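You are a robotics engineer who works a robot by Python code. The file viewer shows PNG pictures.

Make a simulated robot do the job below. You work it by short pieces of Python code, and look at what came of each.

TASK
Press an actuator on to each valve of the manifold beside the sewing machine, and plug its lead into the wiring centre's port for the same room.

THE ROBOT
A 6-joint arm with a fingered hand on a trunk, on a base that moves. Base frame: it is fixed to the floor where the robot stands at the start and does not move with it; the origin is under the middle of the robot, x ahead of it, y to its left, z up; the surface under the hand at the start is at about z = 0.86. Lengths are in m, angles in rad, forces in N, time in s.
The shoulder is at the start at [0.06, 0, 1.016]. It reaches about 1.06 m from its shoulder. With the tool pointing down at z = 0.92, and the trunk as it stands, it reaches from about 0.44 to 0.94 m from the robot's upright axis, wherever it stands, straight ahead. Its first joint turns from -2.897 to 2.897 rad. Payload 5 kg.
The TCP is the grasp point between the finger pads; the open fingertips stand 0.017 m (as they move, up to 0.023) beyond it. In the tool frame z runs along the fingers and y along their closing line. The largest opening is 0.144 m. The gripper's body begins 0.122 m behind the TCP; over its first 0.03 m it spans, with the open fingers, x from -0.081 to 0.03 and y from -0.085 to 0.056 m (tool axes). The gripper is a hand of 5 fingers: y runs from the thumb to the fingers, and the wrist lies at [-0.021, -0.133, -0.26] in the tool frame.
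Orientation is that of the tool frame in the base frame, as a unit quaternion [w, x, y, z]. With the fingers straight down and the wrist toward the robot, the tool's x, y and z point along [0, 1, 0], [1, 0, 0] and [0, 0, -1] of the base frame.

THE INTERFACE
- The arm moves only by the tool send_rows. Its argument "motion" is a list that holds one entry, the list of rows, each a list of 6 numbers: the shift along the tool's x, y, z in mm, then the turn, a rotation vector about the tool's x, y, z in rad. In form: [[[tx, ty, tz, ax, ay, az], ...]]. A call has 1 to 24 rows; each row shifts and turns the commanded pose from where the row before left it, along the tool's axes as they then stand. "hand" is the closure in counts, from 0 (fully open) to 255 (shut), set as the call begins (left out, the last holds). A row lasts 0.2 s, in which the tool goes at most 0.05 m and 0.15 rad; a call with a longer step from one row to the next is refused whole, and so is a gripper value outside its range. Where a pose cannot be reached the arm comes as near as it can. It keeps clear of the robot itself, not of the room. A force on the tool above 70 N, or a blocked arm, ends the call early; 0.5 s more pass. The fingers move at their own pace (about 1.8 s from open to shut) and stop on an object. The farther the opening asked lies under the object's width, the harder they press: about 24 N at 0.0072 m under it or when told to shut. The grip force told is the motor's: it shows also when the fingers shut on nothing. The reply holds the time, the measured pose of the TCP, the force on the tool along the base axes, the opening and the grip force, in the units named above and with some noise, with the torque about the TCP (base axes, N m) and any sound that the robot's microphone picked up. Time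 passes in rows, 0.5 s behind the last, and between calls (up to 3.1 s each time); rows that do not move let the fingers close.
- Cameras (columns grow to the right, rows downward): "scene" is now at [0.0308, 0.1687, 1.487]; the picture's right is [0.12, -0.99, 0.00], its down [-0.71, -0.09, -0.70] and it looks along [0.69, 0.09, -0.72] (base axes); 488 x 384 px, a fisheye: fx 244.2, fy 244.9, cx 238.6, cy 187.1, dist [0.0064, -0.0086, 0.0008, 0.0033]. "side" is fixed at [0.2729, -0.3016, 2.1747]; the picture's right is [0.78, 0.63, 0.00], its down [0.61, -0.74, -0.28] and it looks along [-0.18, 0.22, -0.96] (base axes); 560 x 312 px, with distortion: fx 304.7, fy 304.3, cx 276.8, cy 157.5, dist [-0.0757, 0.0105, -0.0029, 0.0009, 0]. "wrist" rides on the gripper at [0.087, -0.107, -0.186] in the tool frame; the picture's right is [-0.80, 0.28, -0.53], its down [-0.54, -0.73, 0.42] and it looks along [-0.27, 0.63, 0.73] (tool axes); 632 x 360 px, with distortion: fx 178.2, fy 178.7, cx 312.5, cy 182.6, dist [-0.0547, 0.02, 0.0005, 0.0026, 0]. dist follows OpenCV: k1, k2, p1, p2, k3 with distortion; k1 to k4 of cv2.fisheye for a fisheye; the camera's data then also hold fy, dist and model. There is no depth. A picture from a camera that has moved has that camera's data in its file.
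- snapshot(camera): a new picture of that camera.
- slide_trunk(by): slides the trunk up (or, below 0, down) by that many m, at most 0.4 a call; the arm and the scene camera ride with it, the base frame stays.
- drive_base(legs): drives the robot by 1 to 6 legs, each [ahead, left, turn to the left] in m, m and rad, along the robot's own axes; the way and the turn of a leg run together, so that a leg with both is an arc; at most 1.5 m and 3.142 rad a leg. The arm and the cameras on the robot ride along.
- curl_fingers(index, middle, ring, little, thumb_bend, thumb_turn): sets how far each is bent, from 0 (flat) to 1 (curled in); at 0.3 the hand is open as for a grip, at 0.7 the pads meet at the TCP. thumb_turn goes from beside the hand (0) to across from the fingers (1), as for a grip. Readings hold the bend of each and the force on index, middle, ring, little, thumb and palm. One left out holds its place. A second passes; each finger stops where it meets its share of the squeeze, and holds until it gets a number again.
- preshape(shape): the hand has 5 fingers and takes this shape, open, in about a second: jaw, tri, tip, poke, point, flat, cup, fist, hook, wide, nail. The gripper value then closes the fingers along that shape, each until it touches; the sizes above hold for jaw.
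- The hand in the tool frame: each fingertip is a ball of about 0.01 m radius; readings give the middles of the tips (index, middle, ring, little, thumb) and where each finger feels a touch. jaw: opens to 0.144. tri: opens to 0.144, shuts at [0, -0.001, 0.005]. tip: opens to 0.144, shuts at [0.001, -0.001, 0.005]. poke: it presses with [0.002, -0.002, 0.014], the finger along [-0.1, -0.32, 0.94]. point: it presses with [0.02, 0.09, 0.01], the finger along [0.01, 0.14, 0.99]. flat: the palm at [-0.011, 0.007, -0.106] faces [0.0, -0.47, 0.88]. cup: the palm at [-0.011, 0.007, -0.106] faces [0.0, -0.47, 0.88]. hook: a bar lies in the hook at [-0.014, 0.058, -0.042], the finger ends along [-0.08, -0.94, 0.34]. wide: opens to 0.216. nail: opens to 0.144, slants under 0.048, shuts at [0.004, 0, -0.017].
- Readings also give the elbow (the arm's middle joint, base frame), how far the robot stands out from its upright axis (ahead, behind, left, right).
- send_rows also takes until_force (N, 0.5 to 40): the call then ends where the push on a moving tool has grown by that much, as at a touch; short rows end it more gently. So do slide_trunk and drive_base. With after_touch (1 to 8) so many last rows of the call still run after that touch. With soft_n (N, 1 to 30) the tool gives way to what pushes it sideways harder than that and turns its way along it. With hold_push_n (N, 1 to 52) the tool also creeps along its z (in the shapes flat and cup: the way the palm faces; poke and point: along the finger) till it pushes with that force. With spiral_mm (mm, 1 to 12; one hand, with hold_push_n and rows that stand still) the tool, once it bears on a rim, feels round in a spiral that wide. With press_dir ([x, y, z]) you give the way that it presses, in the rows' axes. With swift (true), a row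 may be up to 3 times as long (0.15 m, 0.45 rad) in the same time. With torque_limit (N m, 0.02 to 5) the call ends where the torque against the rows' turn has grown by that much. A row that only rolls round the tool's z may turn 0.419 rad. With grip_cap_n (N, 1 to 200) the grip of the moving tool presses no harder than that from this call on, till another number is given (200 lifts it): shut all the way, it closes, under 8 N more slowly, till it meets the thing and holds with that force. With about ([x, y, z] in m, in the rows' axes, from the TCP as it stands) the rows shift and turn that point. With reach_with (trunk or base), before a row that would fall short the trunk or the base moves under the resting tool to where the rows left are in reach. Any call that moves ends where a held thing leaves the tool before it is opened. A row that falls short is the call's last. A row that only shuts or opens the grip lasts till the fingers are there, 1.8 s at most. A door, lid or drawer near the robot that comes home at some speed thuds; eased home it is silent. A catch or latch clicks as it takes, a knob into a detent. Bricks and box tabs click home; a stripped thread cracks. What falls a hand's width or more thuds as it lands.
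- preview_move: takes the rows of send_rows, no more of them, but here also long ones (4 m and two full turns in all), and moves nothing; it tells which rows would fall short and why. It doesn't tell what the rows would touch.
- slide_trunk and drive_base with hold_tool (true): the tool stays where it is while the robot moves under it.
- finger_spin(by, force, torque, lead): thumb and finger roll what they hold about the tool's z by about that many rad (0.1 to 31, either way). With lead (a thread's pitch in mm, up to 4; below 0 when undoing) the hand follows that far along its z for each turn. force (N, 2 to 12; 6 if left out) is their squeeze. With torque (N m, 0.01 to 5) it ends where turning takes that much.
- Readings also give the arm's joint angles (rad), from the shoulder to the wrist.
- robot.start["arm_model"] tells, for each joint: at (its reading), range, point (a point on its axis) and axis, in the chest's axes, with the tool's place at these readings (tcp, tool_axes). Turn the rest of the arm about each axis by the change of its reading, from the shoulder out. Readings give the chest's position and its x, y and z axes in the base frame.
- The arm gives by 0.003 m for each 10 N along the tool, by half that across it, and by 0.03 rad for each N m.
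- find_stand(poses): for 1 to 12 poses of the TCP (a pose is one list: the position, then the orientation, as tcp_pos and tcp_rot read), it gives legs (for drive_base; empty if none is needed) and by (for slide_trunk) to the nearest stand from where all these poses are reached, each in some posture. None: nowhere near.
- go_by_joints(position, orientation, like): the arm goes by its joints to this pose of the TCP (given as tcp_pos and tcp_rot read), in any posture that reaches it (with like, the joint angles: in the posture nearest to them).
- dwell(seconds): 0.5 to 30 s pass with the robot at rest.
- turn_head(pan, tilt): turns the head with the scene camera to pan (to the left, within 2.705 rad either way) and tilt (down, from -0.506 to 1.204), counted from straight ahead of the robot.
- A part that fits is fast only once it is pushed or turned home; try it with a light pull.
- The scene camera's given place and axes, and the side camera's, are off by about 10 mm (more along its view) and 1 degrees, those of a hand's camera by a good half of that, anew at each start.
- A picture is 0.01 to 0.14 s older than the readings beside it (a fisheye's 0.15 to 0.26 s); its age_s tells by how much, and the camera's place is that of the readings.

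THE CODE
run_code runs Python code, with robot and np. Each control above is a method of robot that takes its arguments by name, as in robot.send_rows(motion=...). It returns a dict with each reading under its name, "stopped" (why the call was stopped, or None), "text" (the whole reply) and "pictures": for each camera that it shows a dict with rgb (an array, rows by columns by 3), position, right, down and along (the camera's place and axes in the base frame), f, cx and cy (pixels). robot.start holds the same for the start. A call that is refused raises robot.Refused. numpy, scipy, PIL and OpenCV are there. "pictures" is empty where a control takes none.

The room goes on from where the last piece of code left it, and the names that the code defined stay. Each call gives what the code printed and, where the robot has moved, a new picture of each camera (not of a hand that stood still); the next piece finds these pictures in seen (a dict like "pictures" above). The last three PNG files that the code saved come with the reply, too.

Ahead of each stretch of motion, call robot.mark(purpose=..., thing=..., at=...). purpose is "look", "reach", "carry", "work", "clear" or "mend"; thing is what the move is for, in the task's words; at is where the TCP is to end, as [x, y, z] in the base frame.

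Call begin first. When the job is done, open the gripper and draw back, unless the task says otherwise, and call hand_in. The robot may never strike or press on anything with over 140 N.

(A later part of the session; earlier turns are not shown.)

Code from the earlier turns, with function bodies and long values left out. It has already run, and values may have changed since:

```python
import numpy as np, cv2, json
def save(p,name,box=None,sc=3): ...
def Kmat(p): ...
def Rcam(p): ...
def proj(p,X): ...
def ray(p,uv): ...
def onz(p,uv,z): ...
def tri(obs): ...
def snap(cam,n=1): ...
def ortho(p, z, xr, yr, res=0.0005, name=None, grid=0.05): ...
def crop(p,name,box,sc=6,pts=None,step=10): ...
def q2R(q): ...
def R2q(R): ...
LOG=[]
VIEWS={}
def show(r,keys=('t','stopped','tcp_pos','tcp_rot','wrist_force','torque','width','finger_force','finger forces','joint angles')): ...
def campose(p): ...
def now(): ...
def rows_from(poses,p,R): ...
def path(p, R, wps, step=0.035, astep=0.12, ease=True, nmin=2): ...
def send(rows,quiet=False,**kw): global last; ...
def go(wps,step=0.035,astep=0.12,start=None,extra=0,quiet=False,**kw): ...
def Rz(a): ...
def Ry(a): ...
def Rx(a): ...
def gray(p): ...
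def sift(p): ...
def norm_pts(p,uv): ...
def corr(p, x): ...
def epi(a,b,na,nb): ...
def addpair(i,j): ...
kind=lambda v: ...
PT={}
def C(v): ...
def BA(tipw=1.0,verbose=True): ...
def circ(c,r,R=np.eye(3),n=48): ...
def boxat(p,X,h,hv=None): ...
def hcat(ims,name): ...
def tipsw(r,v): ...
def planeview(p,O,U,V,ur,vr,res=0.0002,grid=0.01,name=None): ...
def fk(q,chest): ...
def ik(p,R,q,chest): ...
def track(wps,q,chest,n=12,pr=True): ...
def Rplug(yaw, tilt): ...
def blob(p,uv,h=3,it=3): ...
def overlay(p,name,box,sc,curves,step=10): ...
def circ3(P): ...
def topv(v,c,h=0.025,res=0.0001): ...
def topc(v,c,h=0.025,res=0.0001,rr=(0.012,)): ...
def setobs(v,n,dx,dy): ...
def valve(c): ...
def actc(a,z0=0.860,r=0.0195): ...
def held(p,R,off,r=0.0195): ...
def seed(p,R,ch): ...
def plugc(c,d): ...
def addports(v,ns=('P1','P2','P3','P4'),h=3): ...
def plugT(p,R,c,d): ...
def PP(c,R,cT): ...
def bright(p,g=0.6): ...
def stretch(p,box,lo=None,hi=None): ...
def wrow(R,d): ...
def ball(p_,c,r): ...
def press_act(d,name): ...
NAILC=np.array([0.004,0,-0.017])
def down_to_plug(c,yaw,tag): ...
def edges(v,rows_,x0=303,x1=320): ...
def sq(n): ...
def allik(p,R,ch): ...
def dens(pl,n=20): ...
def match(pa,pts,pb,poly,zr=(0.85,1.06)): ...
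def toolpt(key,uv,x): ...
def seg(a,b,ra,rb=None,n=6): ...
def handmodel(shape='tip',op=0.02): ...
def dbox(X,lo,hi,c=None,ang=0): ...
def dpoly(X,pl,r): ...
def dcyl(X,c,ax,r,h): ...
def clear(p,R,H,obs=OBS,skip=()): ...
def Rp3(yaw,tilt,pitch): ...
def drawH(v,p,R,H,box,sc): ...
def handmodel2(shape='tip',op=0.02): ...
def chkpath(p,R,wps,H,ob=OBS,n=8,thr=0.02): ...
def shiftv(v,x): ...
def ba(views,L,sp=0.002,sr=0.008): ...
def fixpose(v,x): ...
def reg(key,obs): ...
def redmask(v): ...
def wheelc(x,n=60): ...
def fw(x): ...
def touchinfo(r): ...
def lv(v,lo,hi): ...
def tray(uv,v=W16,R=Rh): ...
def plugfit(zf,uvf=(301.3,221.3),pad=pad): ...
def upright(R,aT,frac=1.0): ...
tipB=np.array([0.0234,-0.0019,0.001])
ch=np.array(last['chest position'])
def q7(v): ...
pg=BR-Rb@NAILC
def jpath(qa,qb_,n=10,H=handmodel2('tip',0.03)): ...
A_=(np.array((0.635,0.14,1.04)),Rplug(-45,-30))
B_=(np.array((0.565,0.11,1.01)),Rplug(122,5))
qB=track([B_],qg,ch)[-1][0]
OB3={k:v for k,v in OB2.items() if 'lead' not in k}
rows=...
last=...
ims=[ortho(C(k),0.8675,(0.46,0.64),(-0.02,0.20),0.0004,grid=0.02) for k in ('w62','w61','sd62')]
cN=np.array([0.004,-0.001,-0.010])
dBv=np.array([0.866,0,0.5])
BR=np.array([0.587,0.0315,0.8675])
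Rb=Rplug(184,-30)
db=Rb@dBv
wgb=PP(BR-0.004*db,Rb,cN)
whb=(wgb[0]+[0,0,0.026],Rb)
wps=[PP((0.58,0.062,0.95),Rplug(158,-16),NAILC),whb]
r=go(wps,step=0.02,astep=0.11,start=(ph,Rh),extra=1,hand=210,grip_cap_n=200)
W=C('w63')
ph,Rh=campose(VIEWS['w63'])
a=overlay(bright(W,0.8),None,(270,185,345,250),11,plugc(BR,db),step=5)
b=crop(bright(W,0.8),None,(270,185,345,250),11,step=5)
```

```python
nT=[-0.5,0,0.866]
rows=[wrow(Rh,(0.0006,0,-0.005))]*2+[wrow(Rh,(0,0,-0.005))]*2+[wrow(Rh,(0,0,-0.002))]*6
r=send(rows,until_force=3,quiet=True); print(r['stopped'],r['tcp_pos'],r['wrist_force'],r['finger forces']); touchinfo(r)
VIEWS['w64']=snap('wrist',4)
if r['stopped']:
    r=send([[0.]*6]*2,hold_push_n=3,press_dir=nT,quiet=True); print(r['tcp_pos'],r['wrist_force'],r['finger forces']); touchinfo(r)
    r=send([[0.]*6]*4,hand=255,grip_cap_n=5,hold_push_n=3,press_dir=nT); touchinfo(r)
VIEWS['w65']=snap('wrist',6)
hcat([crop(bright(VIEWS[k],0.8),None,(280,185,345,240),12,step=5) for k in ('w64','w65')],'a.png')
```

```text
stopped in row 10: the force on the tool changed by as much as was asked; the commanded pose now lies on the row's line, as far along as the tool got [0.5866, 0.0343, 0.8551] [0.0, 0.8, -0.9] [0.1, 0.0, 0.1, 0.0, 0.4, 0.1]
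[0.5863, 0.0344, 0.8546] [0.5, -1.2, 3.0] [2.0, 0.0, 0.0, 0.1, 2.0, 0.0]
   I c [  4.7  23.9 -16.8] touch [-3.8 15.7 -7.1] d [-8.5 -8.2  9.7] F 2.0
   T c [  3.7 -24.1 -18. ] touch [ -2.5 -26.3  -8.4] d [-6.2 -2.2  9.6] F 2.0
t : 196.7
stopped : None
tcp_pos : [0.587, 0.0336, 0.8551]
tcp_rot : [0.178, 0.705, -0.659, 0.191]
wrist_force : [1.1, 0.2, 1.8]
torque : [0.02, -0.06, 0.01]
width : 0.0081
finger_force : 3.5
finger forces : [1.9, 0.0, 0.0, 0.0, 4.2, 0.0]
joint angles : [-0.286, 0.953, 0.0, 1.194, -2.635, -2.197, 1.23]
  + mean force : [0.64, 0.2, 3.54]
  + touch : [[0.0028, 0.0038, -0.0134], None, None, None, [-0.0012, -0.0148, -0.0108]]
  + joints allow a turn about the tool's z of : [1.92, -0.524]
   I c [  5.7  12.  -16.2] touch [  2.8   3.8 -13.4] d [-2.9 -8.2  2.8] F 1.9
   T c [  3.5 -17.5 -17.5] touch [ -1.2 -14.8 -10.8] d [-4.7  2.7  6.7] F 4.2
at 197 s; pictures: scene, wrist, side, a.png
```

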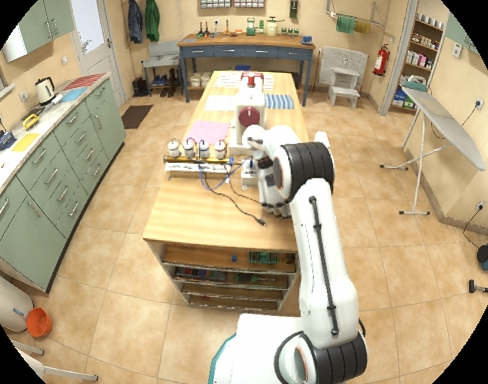

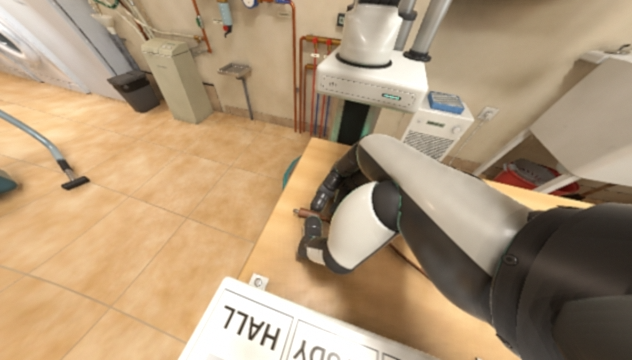

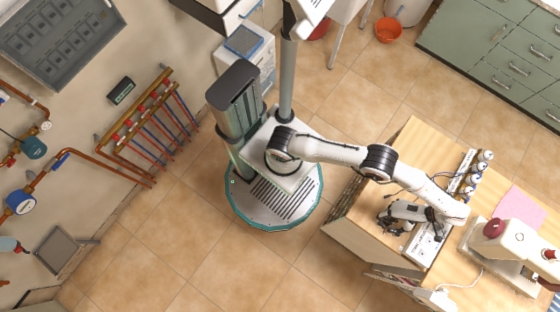

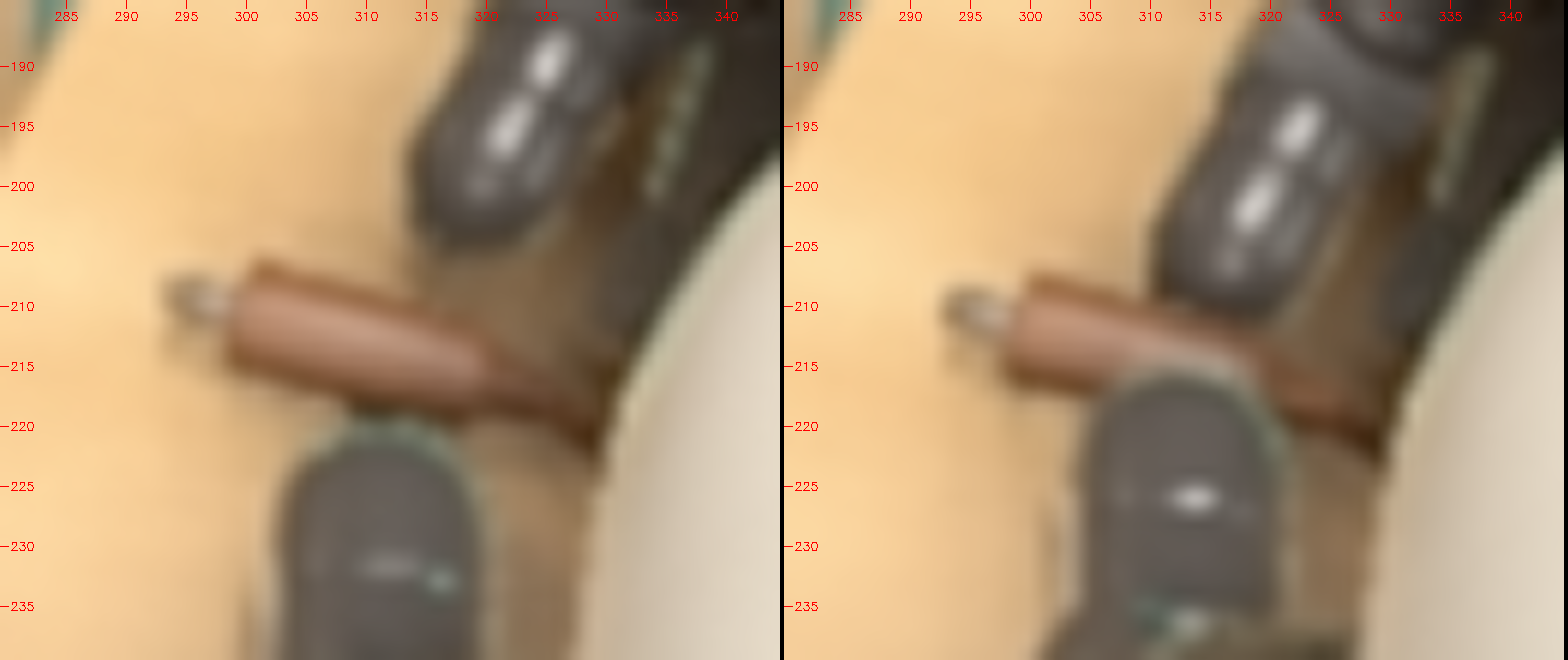

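```python
ph,Rh=campose(VIEWS['w65'])
w3h=PP(PT['P3']+[0,0,0.018],Rplug(112,60),tipB)
robot.mark(purpose='carry',thing='brown STUDY plug',at=[float(x) for x in w3h[0].round(3)])
r=send([wrow(Rh,(0,0,0.008))]*3,hand=255,grip_cap_n=9); touchinfo(r)
VIEWS['w66']=snap('wrist',4)
crop(bright(VIEWS['w66'],0.8),'a.png',(280,185,345,240),12,step=5);
```

```text
t : 197.7
stopped : None
tcp_pos : [0.5868, 0.0325, 0.8795]
tcp_rot : [0.178, 0.705, -0.659, 0.191]
wrist_force : [0.1, -0.1, -0.2]
torque : [0.08, 0.01, 0.01]
width : 0.0059
finger_force : 3.9
finger forces : [2.7, 0.0, 0.0, 0.0, 2.7, 0.0]
joint angles : [-0.286, 0.915, 0.0, 1.199, -2.604, -2.25, 1.253]
  + touch : [[0.0033, 0.0037, -0.0133], None, None, None, [0.0021, -0.0077, -0.0144]]
  + joints allow a turn about the tool's z of : [1.92, -0.524]
   I c [  5.7  12.  -16.2] touch [  3.3   3.7 -13.3] d [-2.4 -8.3  2.9] F 2.7
   T c [  3.1 -16.1 -17.6] touch [  2.1  -7.7 -14.4] d [-1.   8.4  3.2] F 2.7
at 198 s; pictures: scene, wrist, side, a.png
```

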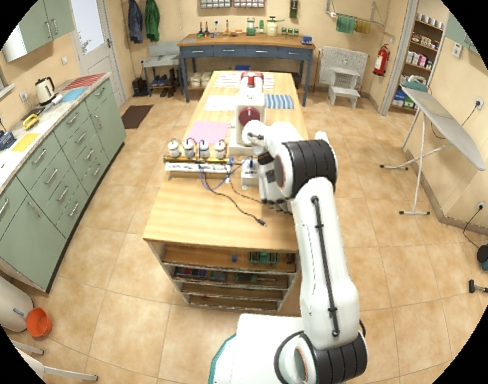

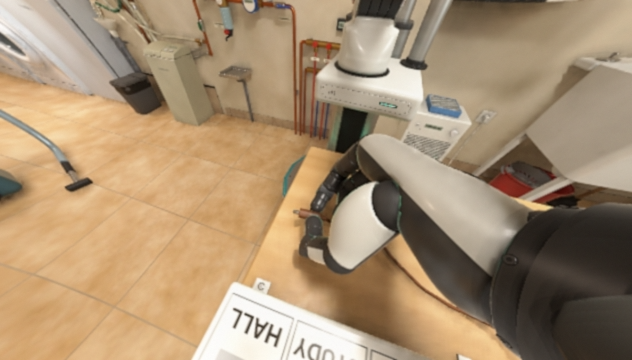

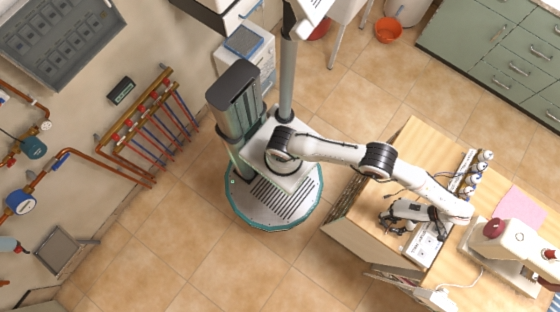

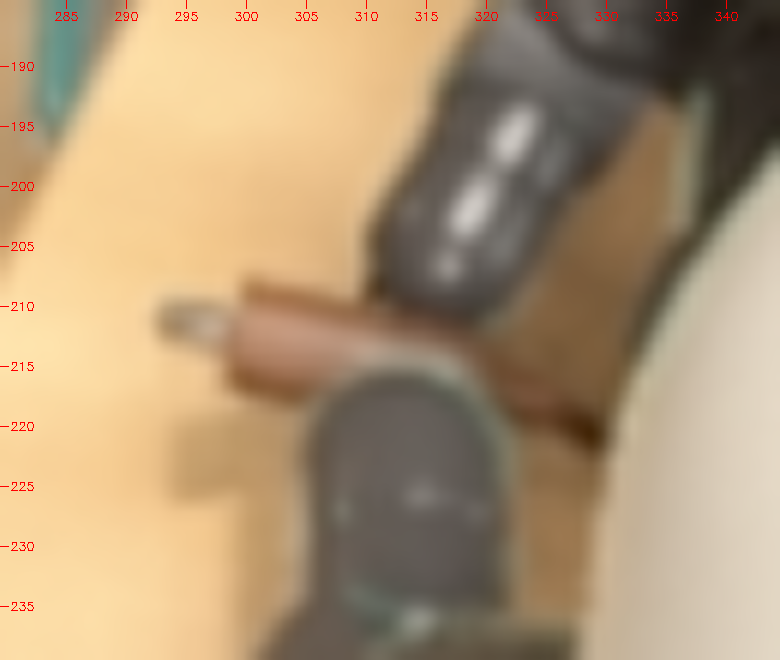

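```python
ph,Rh=campose(VIEWS['w66']); W=C('w66'); oT=Rh.T@(np.array(W['position'])-ph)
def onplaneT(uv,W,ph,Rh,y):
    o=Rh.T@(np.array(W['position'])-ph); d=Rh.T@ray(W,uv); return o+d*(y-o[1])/d[1]
tp=onplaneT((292.5,210.8),W,ph,Rh,-0.002); fr=onplaneT((299,212.3),W,ph,Rh,-0.002); print(tp,fr)
tipBr=np.array([0.0262,-0.002,0.0015])
w3h=PP(PT['P3']+[0,0,0.018],Rplug(112,60),tipBr)
wps=[PP((0.615,0.048,0.935),Rplug(165,-6),NAILC),PP((0.69,0.078,0.982),Rplug(130,38),NAILC),w3h]
Hn=handmodel2('nail',0.008); Hn['plug']=seg((-0.008,-0.002,-0.018),tipBr,0.0065,0.003)
chkpath(ph,Rh,wps,Hn,OB3,thr=0.03); track(wps,np.array(last['joint angles']),ch)
r=go(wps,step=0.018,astep=0.105,start=(ph,Rh),extra=1,hand=255,grip_cap_n=14); touchinfo(r)
VIEWS['w67']=snap('wrist',8); VIEWS['sc67']=snap('scene',4); VIEWS['sd67']=snap('side',4)
W=C('w67'); ph,Rh=campose(VIEWS['w67'])
a=overlay(bright(W,0.6),None,(265,180,345,245),11,[PT['P3'][None],sq('P3'),(ph+Rh@tipBr)[None]],step=5); b=crop(bright(W,0.6),None,(265,180,345,245),11,step=5); hcat([a,b],'a.png')
```

```text
[ 0.0253 -0.002   0.0068] [ 0.0178 -0.002   0.0012]
[0.616 0.05  0.918] {'table': (29, 'plug', np.float64(0.12)), 'wc': (28, 'ttip', np.float64(0.62))}
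[0.7   0.087 0.971] {}
[0.755 0.097 0.957] {'wc': (15, 'plug', np.float64(1.0)), 'gplug': (25, 'index', np.float64(1.0))}
[0.6156 0.0501 0.9177] [-0.09  0.89  1.04 -2.13 -2.35  1.26] sv 0.057 min 0.057 err 0.0000 
[0.7004 0.0868 0.9711] [ 0.17  0.64  1.42 -1.75 -1.68  0.67] sv 0.095 min 0.059 err 0.0000 
[0.7555 0.0973 0.9572] [ 0.19  0.59  1.74 -1.34 -1.29  0.03] sv 0.111 min 0.097 err 0.0000 
t : 202.6
stopped : None
tcp_pos : [0.7559, 0.0967, 0.9569]
tcp_rot : [0.492, -0.167, 0.849, 0.095]
wrist_force : [-0.6, -0.7, -0.3]
torque : [-0.03, 0.0, -0.02]
width : 0.0038
finger_force : 6.3
finger forces : [5.8, 0.0, 0.1, 0.0, 5.6, 0.1]
joint angles : [0.194, 0.592, 0.0, 1.733, -1.344, -1.293, 0.026]
  + touch : [[0.0037, 0.0032, -0.0131], None, None, None, [0.0034, -0.0069, -0.013]]
  + joints allow a turn about the tool's z of : [4.189, -1.571]
   I c [  5.1  10.5 -15.1] touch [  3.7   3.2 -13.1] d [-1.4 -7.3  2. ] F 5.8
   T c [  4.1 -16.  -17.1] touch [  3.4  -6.9 -13. ] d [-0.7  9.1  4.1] F 5.6
at 203 s; pictures: scene, wrist, side, a.png
```

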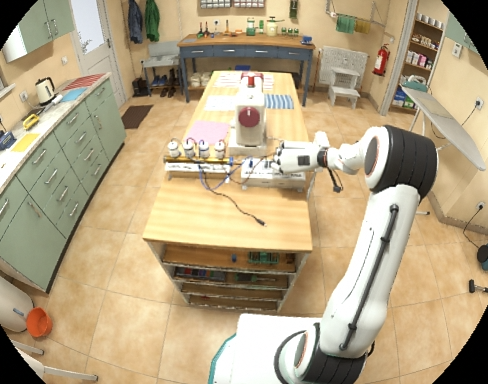

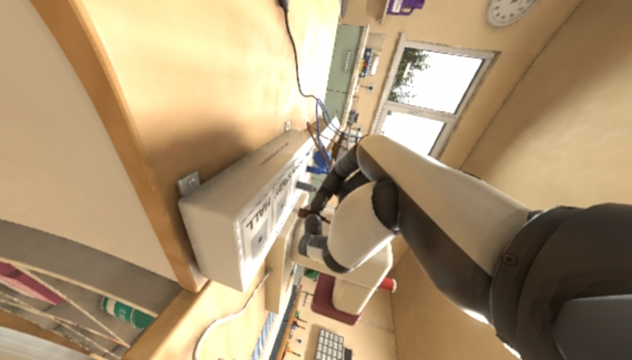

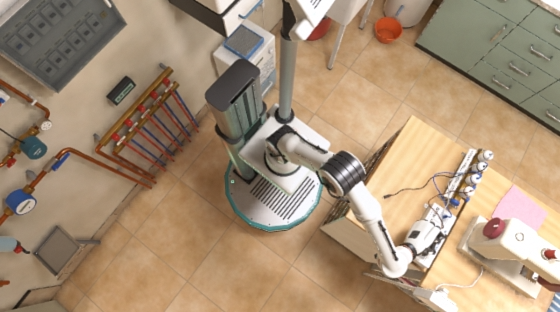

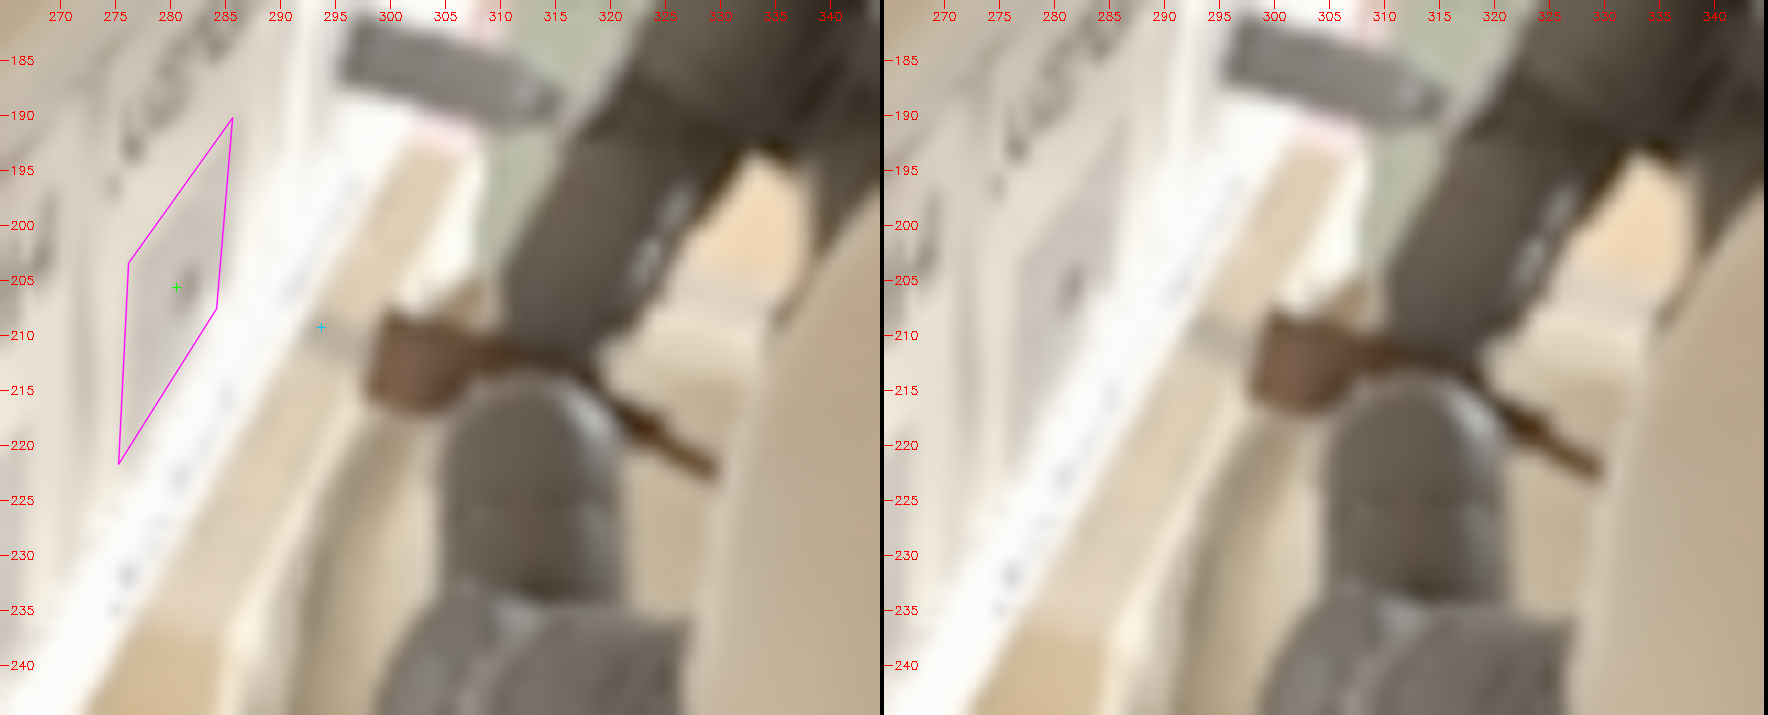

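```python
W5=C('w65'); p5,R5=campose(VIEWS['w65'])
for zc in (0.8665,0.8675,0.8685):
    P_=[R5.T@(onz(W5,uv,zc)-p5) for uv in ((292.4,210.1),(298.8,211.8),(324,218.5))]; d=P_[0]-P_[2]; print(zc,np.round(P_,4).tolist(),(d/np.linalg.norm(d)).round(3))
hu=blob(W,(281.7,205.8),h=3); print(hu, onz(W,hu,0.9158),PT['P3'],proj(W,PT['P3']))
print('grey base',proj(W,PT['P2']),'P4',proj(W,PT['P4']),blob(W,(260,239)))
crop(stretch(W,(245,170,325,260)),'a.png',(235,160,335,270),9,step=5)
hcat([overlay(C('sc67'),None,(240,148,300,190),14,[PT['P3'][None],PT['P4'][None],PT['P2'][None],(ph+Rh@tipBr)[None]],step=5),overlay(C('sd67'),None,(410,215,450,260),14,[PT['P3'][None],PT['P4'][None],PT['P2'][None],(ph+Rh@tipBr)[None]],step=5)],'b.png')
```

```text
0.8665 [[0.0269, -0.0033, 0.003], [0.0193, -0.003, -0.0015], [-0.01, -0.0021, -0.0186]] [ 0.864 -0.026  0.504]
0.8675 [[0.0272, -0.0038, 0.002], [0.0196, -0.0036, -0.0024], [-0.0095, -0.0027, -0.0195]] [ 0.864 -0.026  0.504]
0.8685 [[0.0275, -0.0043, 0.001], [0.02, -0.0041, -0.0034], [-0.0091, -0.0032, -0.0203]] [ 0.864 -0.026  0.504]
(281.47, 205.66) [0.7478 0.0947 0.9158] [0.7453 0.0911 0.9158] [[280.544  205.6745]]
grey base [[295.2453 183.7196]] P4 [[258.3168 238.9574]] (259.67, 239.19)
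at 203 s; pictures: a.png, b.png
```

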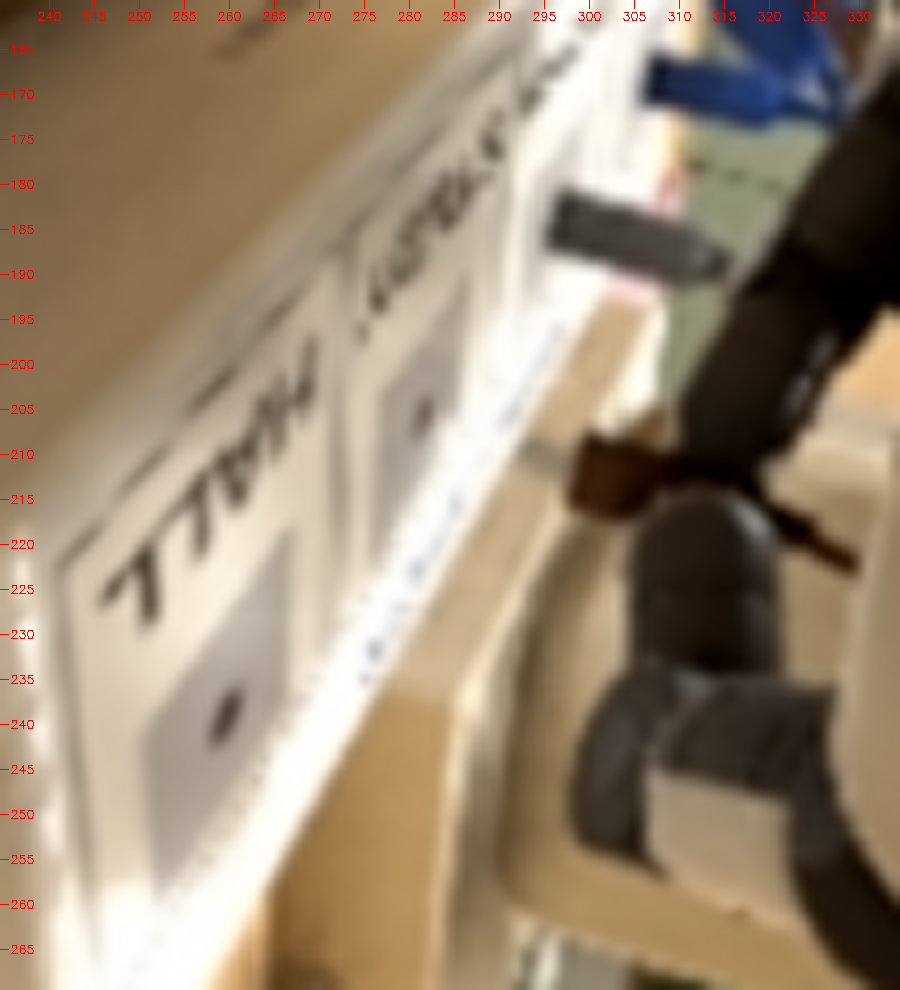

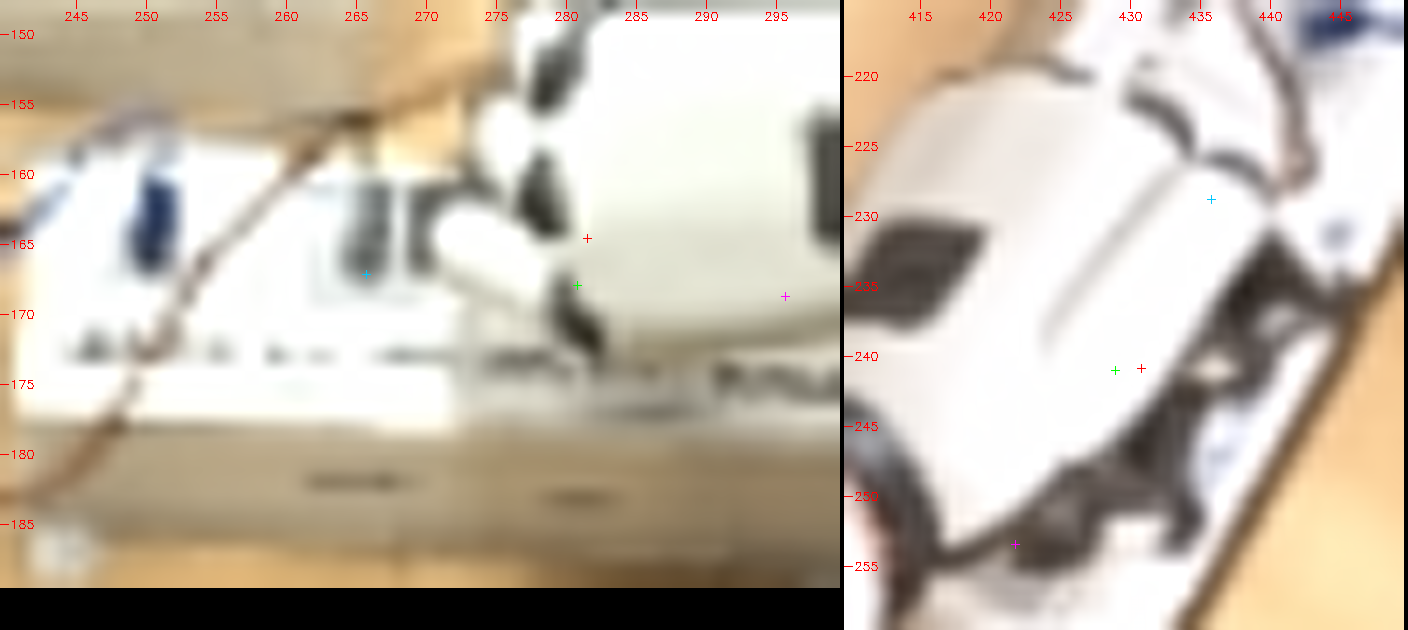

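```python
W62=C('w62')
a=overlay(bright(W,0.8),None,(170,160,280,300),6,[PT['Tr'][None],PT['P4'][None]],step=10); b=overlay(bright(W,0.8),None,(270,110,330,200),8,[PT['Tl'][None],PT['P2'][None],PT['P1'][None]],step=10); hcat([a,b],'a.png')
overlay(bright(W62,1.2),'b.png',(230,260,380,360),8,[PT['Tr'][None],PT['P3'][None],PT['P2'][None],PT['P1'][None]],step=10)
overlay(bright(W5,1.2),'c.png',(170,260,330,360),8,[PT['Tr'][None]],step=10);
```

```text
at 203 s; pictures: a.png, b.png, c.png
```

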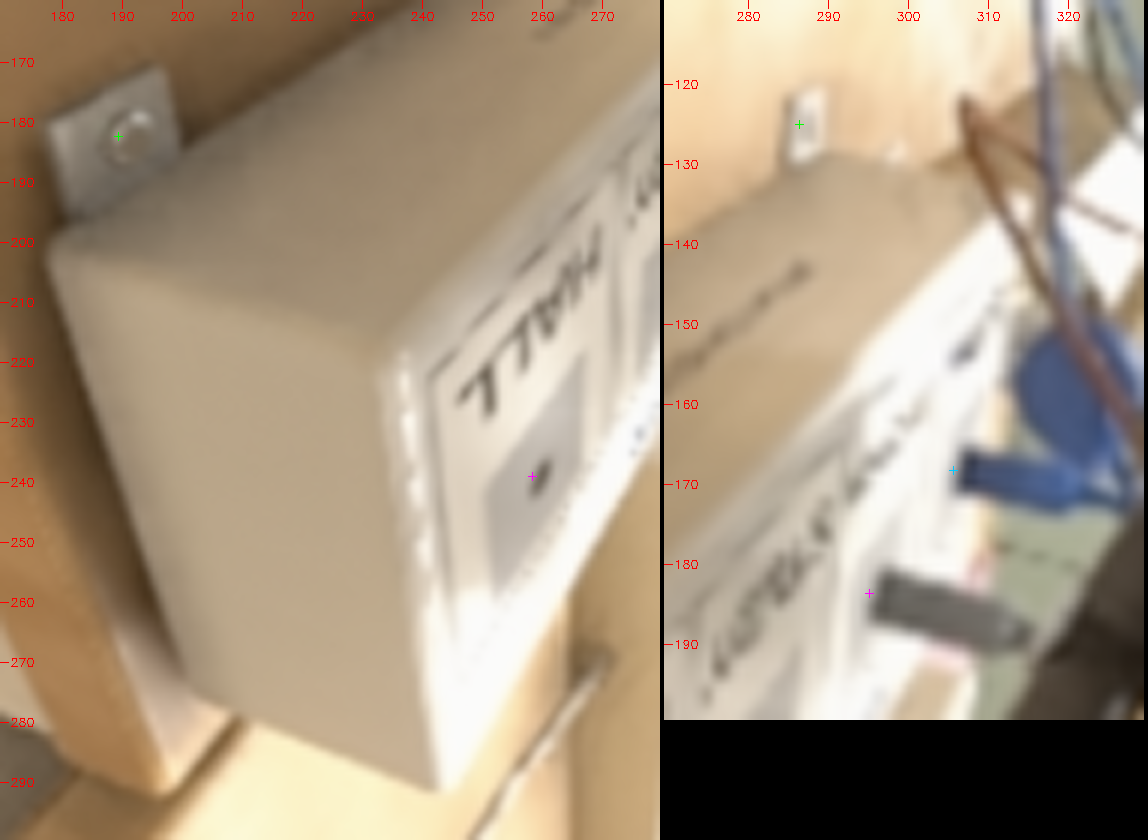

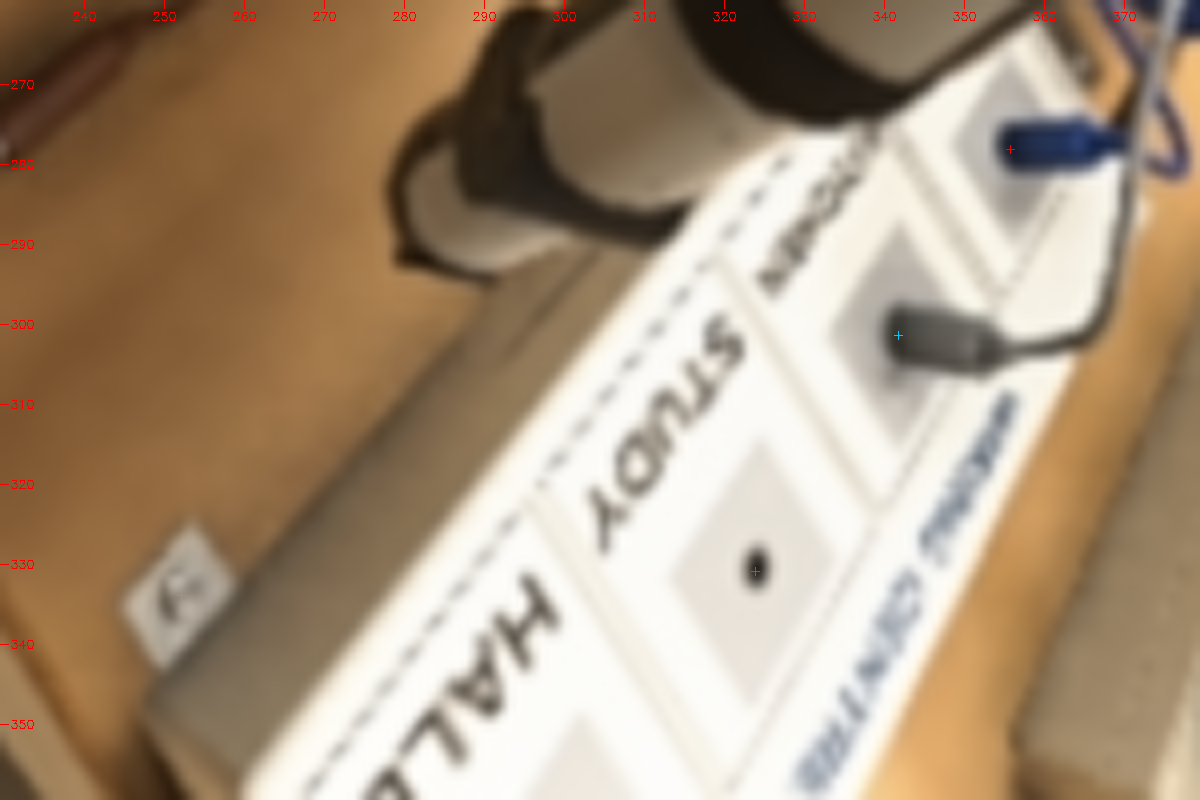

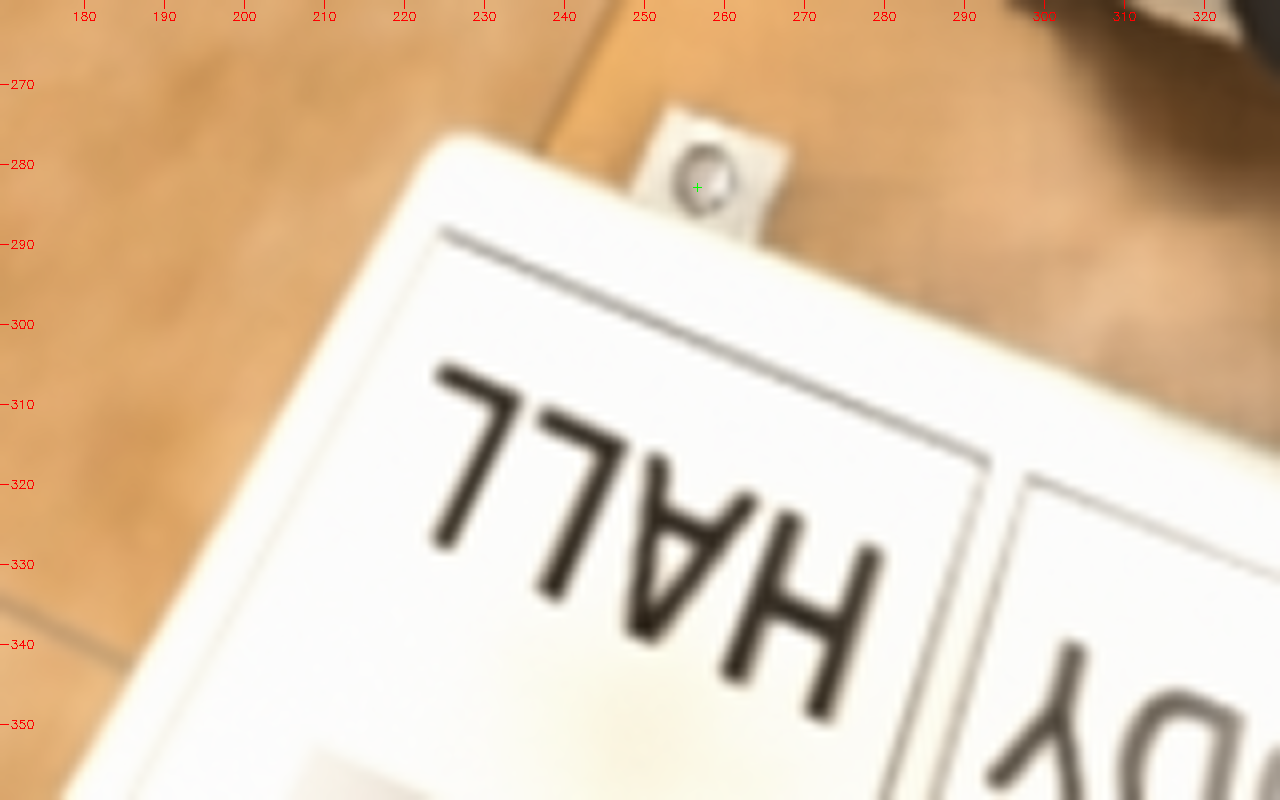

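```python
Wr,xr=reg('w67',[(PT['Tr'],(191.0,182.7)),(PT['Tl'],(287.2,125.3)),(PT['P4'],(259.67,239.19)),(PT['P3'],(281.47,205.66)),(PT['P2'],(295.8,183.9)),(PT['P1'],(306.3,168.3))])
pc,Rc=fixpose(VIEWS['w67'],xr); print(pc,ph)
tipBr=onplaneT((292.3,210.3),W,ph,Rh,-0.0028); aBr=np.array([0.864,-0.026,0.504]); print(tipBr,Rc@aBr,pc+Rc@tipBr-PT['P3'])
R3=upright(Rc,aBr); w3=PP(PT['P3']+[0,0,0.003],R3,tipBr)
robot.mark(purpose='work',thing='brown plug into the STUDY port',at=[float(x) for x in (w3[0]-[0,0,0.012]).round(3)])
r=go([w3],step=0.005,astep=0.03,start=(pc,Rc),extra=1,hand=255,grip_cap_n=14); touchinfo(r)
VIEWS['w68']=snap('wrist',10); W=C('w68'); ph,Rh=campose(VIEWS['w68'])
a=overlay(stretch(W,(275,190,325,230)),None,(275,190,330,235),15,[PT['P3'][None],sq('P3'),(ph+Rh@tipBr)[None]],step=5); b=crop(bright(W,0.6),None,(275,190,330,235),15,step=5); hcat([a,b],'a.png')
```

```text
w67 [-0.3 -0.5 -0.6 -0.9  2.1 -0.9] [[-0.1, -0.0], [-0.1, -0.0], [-0.1, -0.1], [0.0, 0.2], [0.2, -0.0], [0.0, 0.1]]
[0.7539 0.0959 0.957 ] [0.7541 0.0965 0.9581]
[ 0.0265 -0.0028  0.0044] [ 0.0141 -0.0236 -1.0002] [ 0.001  -0.0013  0.0161]
t : 203.7
stopped : None
tcp_pos : [0.7553, 0.0975, 0.9432]
tcp_rot : [0.489, -0.159, 0.851, 0.107]
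wrist_force : [0.2, 0.0, 0.3]
torque : [0.01, 0.0, -0.02]
width : 0.0038
finger_force : 6.7
finger forces : [5.7, 0.1, 0.0, 0.0, 5.6, 0.1]
joint angles : [0.199, 0.625, 0.0, 1.728, -1.316, -1.318, 0.021]
  + touch : [[0.0043, 0.004, -0.0129], None, None, None, [0.0036, -0.007, -0.0128]]
  + joints allow a turn about the tool's z of : [4.189, -1.571]
   I c [  5.1  10.5 -15.1] touch [  4.3   4.  -12.9] d [-0.8 -6.5  2.2] F 5.7
   T c [  4.1 -16.  -17.1] touch [  3.6  -7.  -12.8] d [-0.5  9.   4.3] F 5.6
at 204 s; pictures: scene, wrist, side, a.png
```

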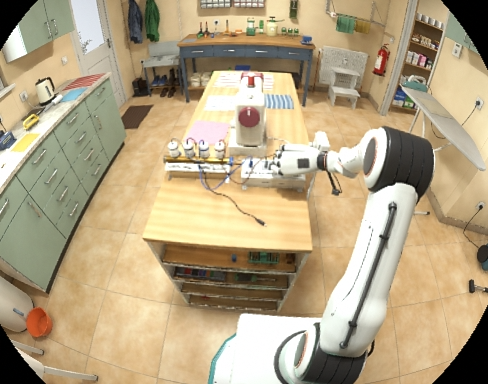

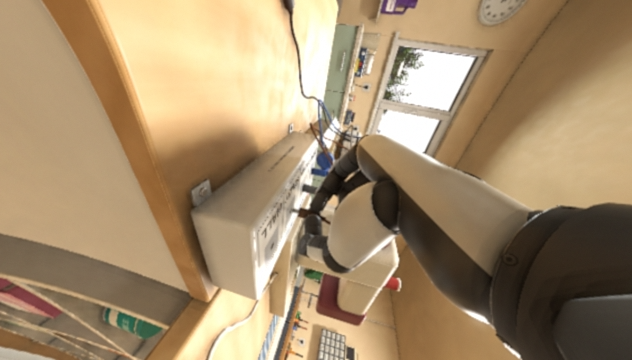

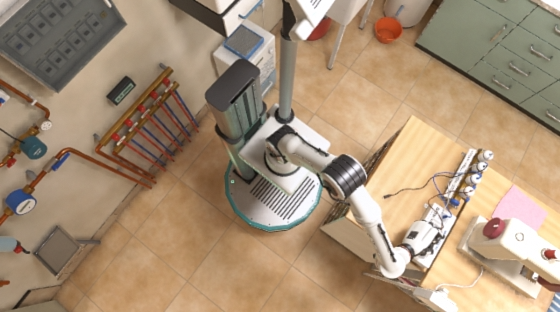

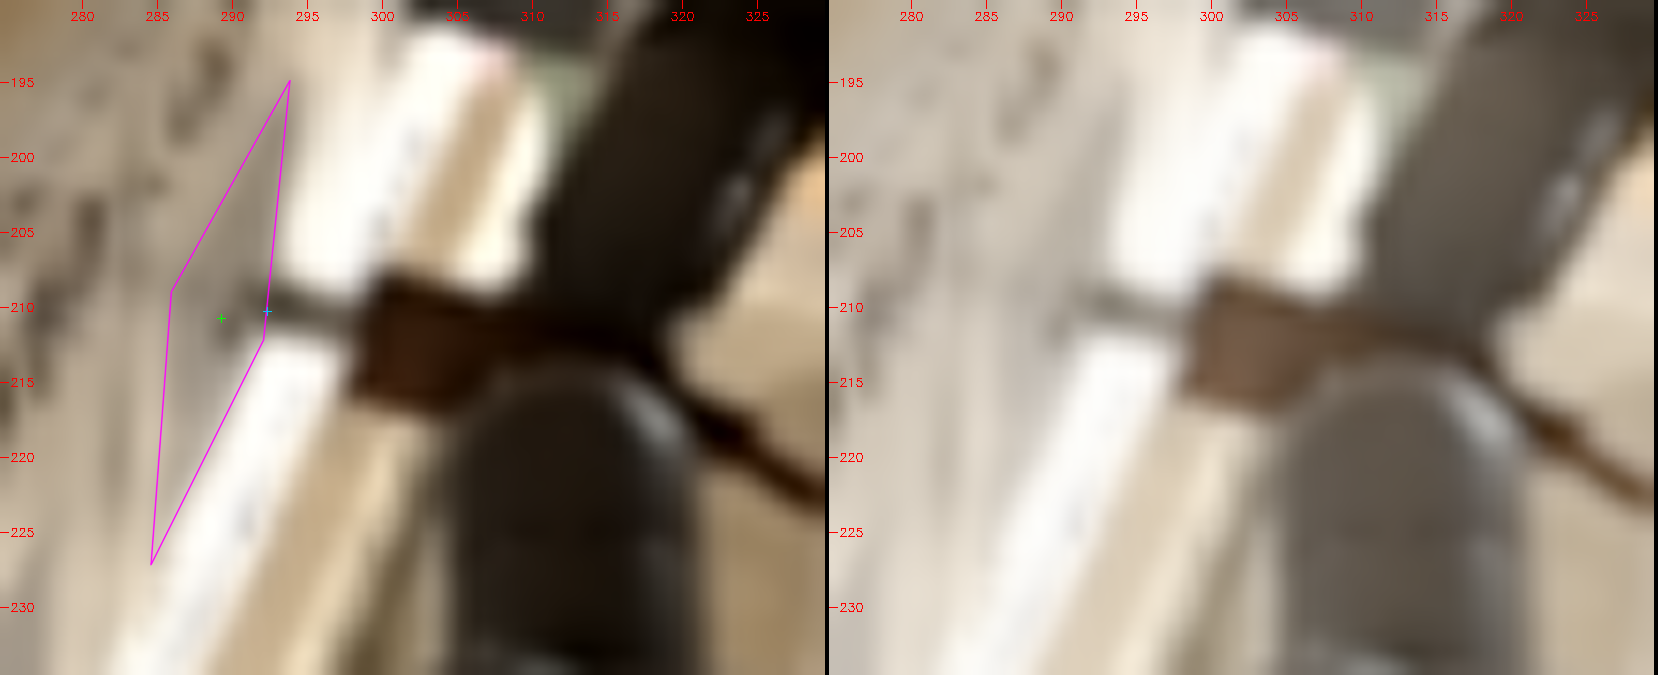

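```python
VIEWS['w68']=snap('wrist',24); W=C('w68'); ph,Rh=campose(VIEWS['w68'])
u4=blob(W,proj(W,PT['P4'])[0]+[1,0]); print(u4,proj(W,PT['P4']),proj(W,PT['Tr']),proj(W,PT['Tl']),proj(W,PT['P2']))
g=np.asarray(W['rgb']).mean(2); print(g[205:217,286:301].round().astype(int))
a=overlay(bright(W,0.8),None,(185,175,285,265),7,[PT['Tr'][None],PT['P4'][None]],step=5); b=overlay(bright(W,0.8),None,(275,115,335,200),8,[PT['Tl'][None],PT['P2'][None],PT['P1'][None]],step=5); hcat([a,b],'a.png')
```

```text
(271.75, 245.56) [[270.5427 246.2289]] [[201.7023 191.8561]] [[289.9949 128.0651]] [[301.5652 187.4528]]
[[165 161 155 146 140 140 145 174 224 245 248 250 248 231 207]
 [161 157 149 142 140 140 148 177 225 244 248 249 246 227 205]
 [155 149 143 141 138 136 146 169 213 238 246 248 237 203 167]
 [150 141 137 138 132 122 130 141 175 206 225 231 212 158  97]
 [148 137 134 135 124 107 103  95 112 142 166 180 166 111  53]
 [152 142 139 132 118 108  96  81  86 100 113 121 109  71  43]
 [157 148 143 125 110 123 120 113 109 109 107 101  83  54  42]
 [161 152 146 127 118 149 169 182 174 164 147 122  91  54  43]
 [161 152 150 142 143 177 215 234 229 221 203 166 113  61  45]
 [162 153 154 156 166 198 239 250 248 247 235 184 110  56  47]
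 [165 156 158 165 183 216 247 250 247 247 232 169  88  51  50]
 [167 159 162 173 198 235 249 249 240 238 217 158 102  84  71]]
at 204 s; pictures: a.png
```

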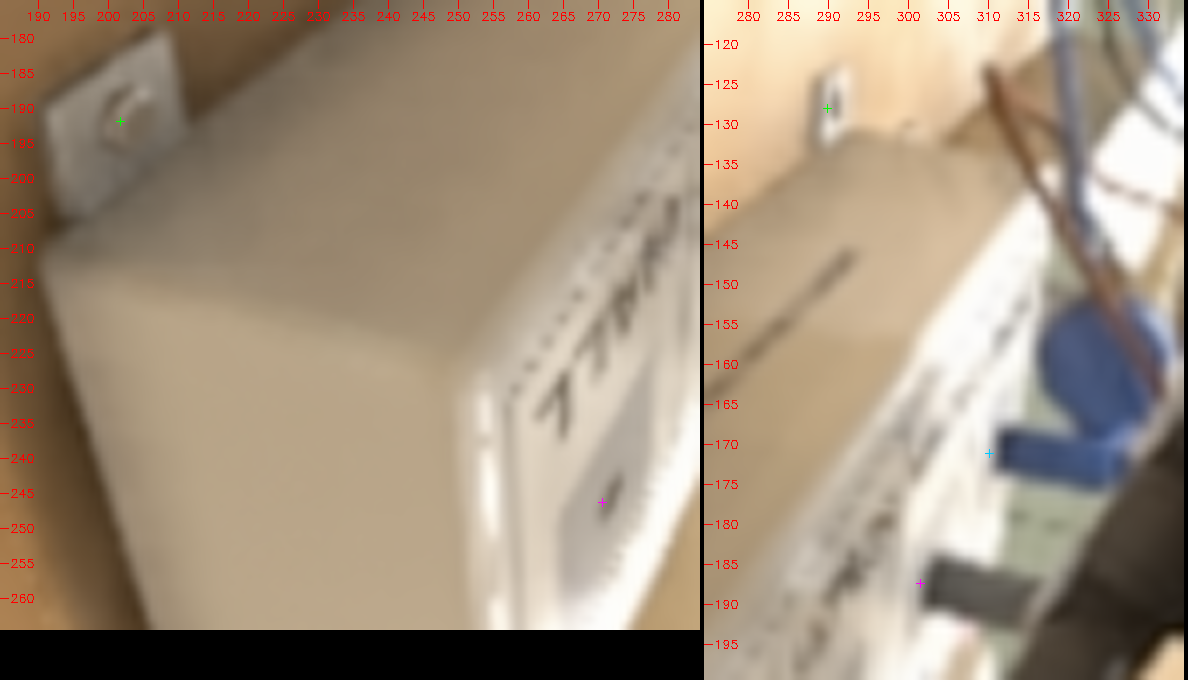

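```python
Wr,xr=reg('w68',[(PT['Tr'],(203.1,191.3)),(PT['Tl'],(290.8,127.5)),(PT['P4'],u4),(PT['P2'],(302.2,186.9)),(PT['P1'],(310.7,170.6))])
pc,Rc=fixpose(VIEWS['w68'],xr); tipBr=onplaneT((292.3,209.85),W,ph,Rh,-0.0026); e=PT['P3']-(pc+Rc@tipBr); print(e, pc)
rows=[wrow(Rc,(e[0],e[1],-0.0008))]+[wrow(Rc,(0,0,-0.0012))]*7
r=send(rows,until_force=3,hand=255,grip_cap_n=14); touchinfo(r)
VIEWS['w69']=snap('wrist',10)
crop(bright(VIEWS['w69'],0.6),'a.png',(275,190,330,235),15,step=5);
```

```text
w68 [ 0.1 -0.4 -0.6 -0.9  0.7 -3.1] [[-0.0, -0.0], [-0.2, 0.0], [-0.1, -0.0], [0.1, 0.0], [0.2, 0.0]]
[ 0.0012 -0.0003 -0.0028] [0.7529 0.097  0.9439]
t : 205.5
stopped : stopped in row 7: the force on the tool changed by as much as was asked; the commanded pose now lies on the row's line, as far along as the tool got
tcp_pos : [0.757, 0.0994, 0.94]
tcp_rot : [0.489, -0.159, 0.851, 0.107]
wrist_force : [0.4, -0.7, -0.3]
torque : [-0.01, 0.04, 0.03]
width : 0.0039
finger_force : 10.7
finger forces : [9.2, 0.1, 0.1, 0.0, 9.7, 0.0]
joint angles : [0.197, 0.635, 0.0, 1.724, -1.312, -1.314, 0.014]
  + touch : [[0.0029, 0.0049, -0.0127], None, None, None, [0.0047, -0.0075, -0.0121]]
  + joints allow a turn about the tool's z of : [4.189, -1.571]
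  + stopped in row 7 : the force on the tool changed by as much as was asked; the commanded pose now lies on the row's line, as far along as the tool got
   I c [  4.9  11.3 -16.2] touch [  2.9   4.9 -12.7] d [-2.  -6.4  3.5] F 9.2
   T c [  4.1 -16.  -17.1] touch [  4.7  -7.5 -12.1] d [0.6 8.5 5. ] F 9.7
at 206 s; pictures: scene, wrist, side, a.png
```

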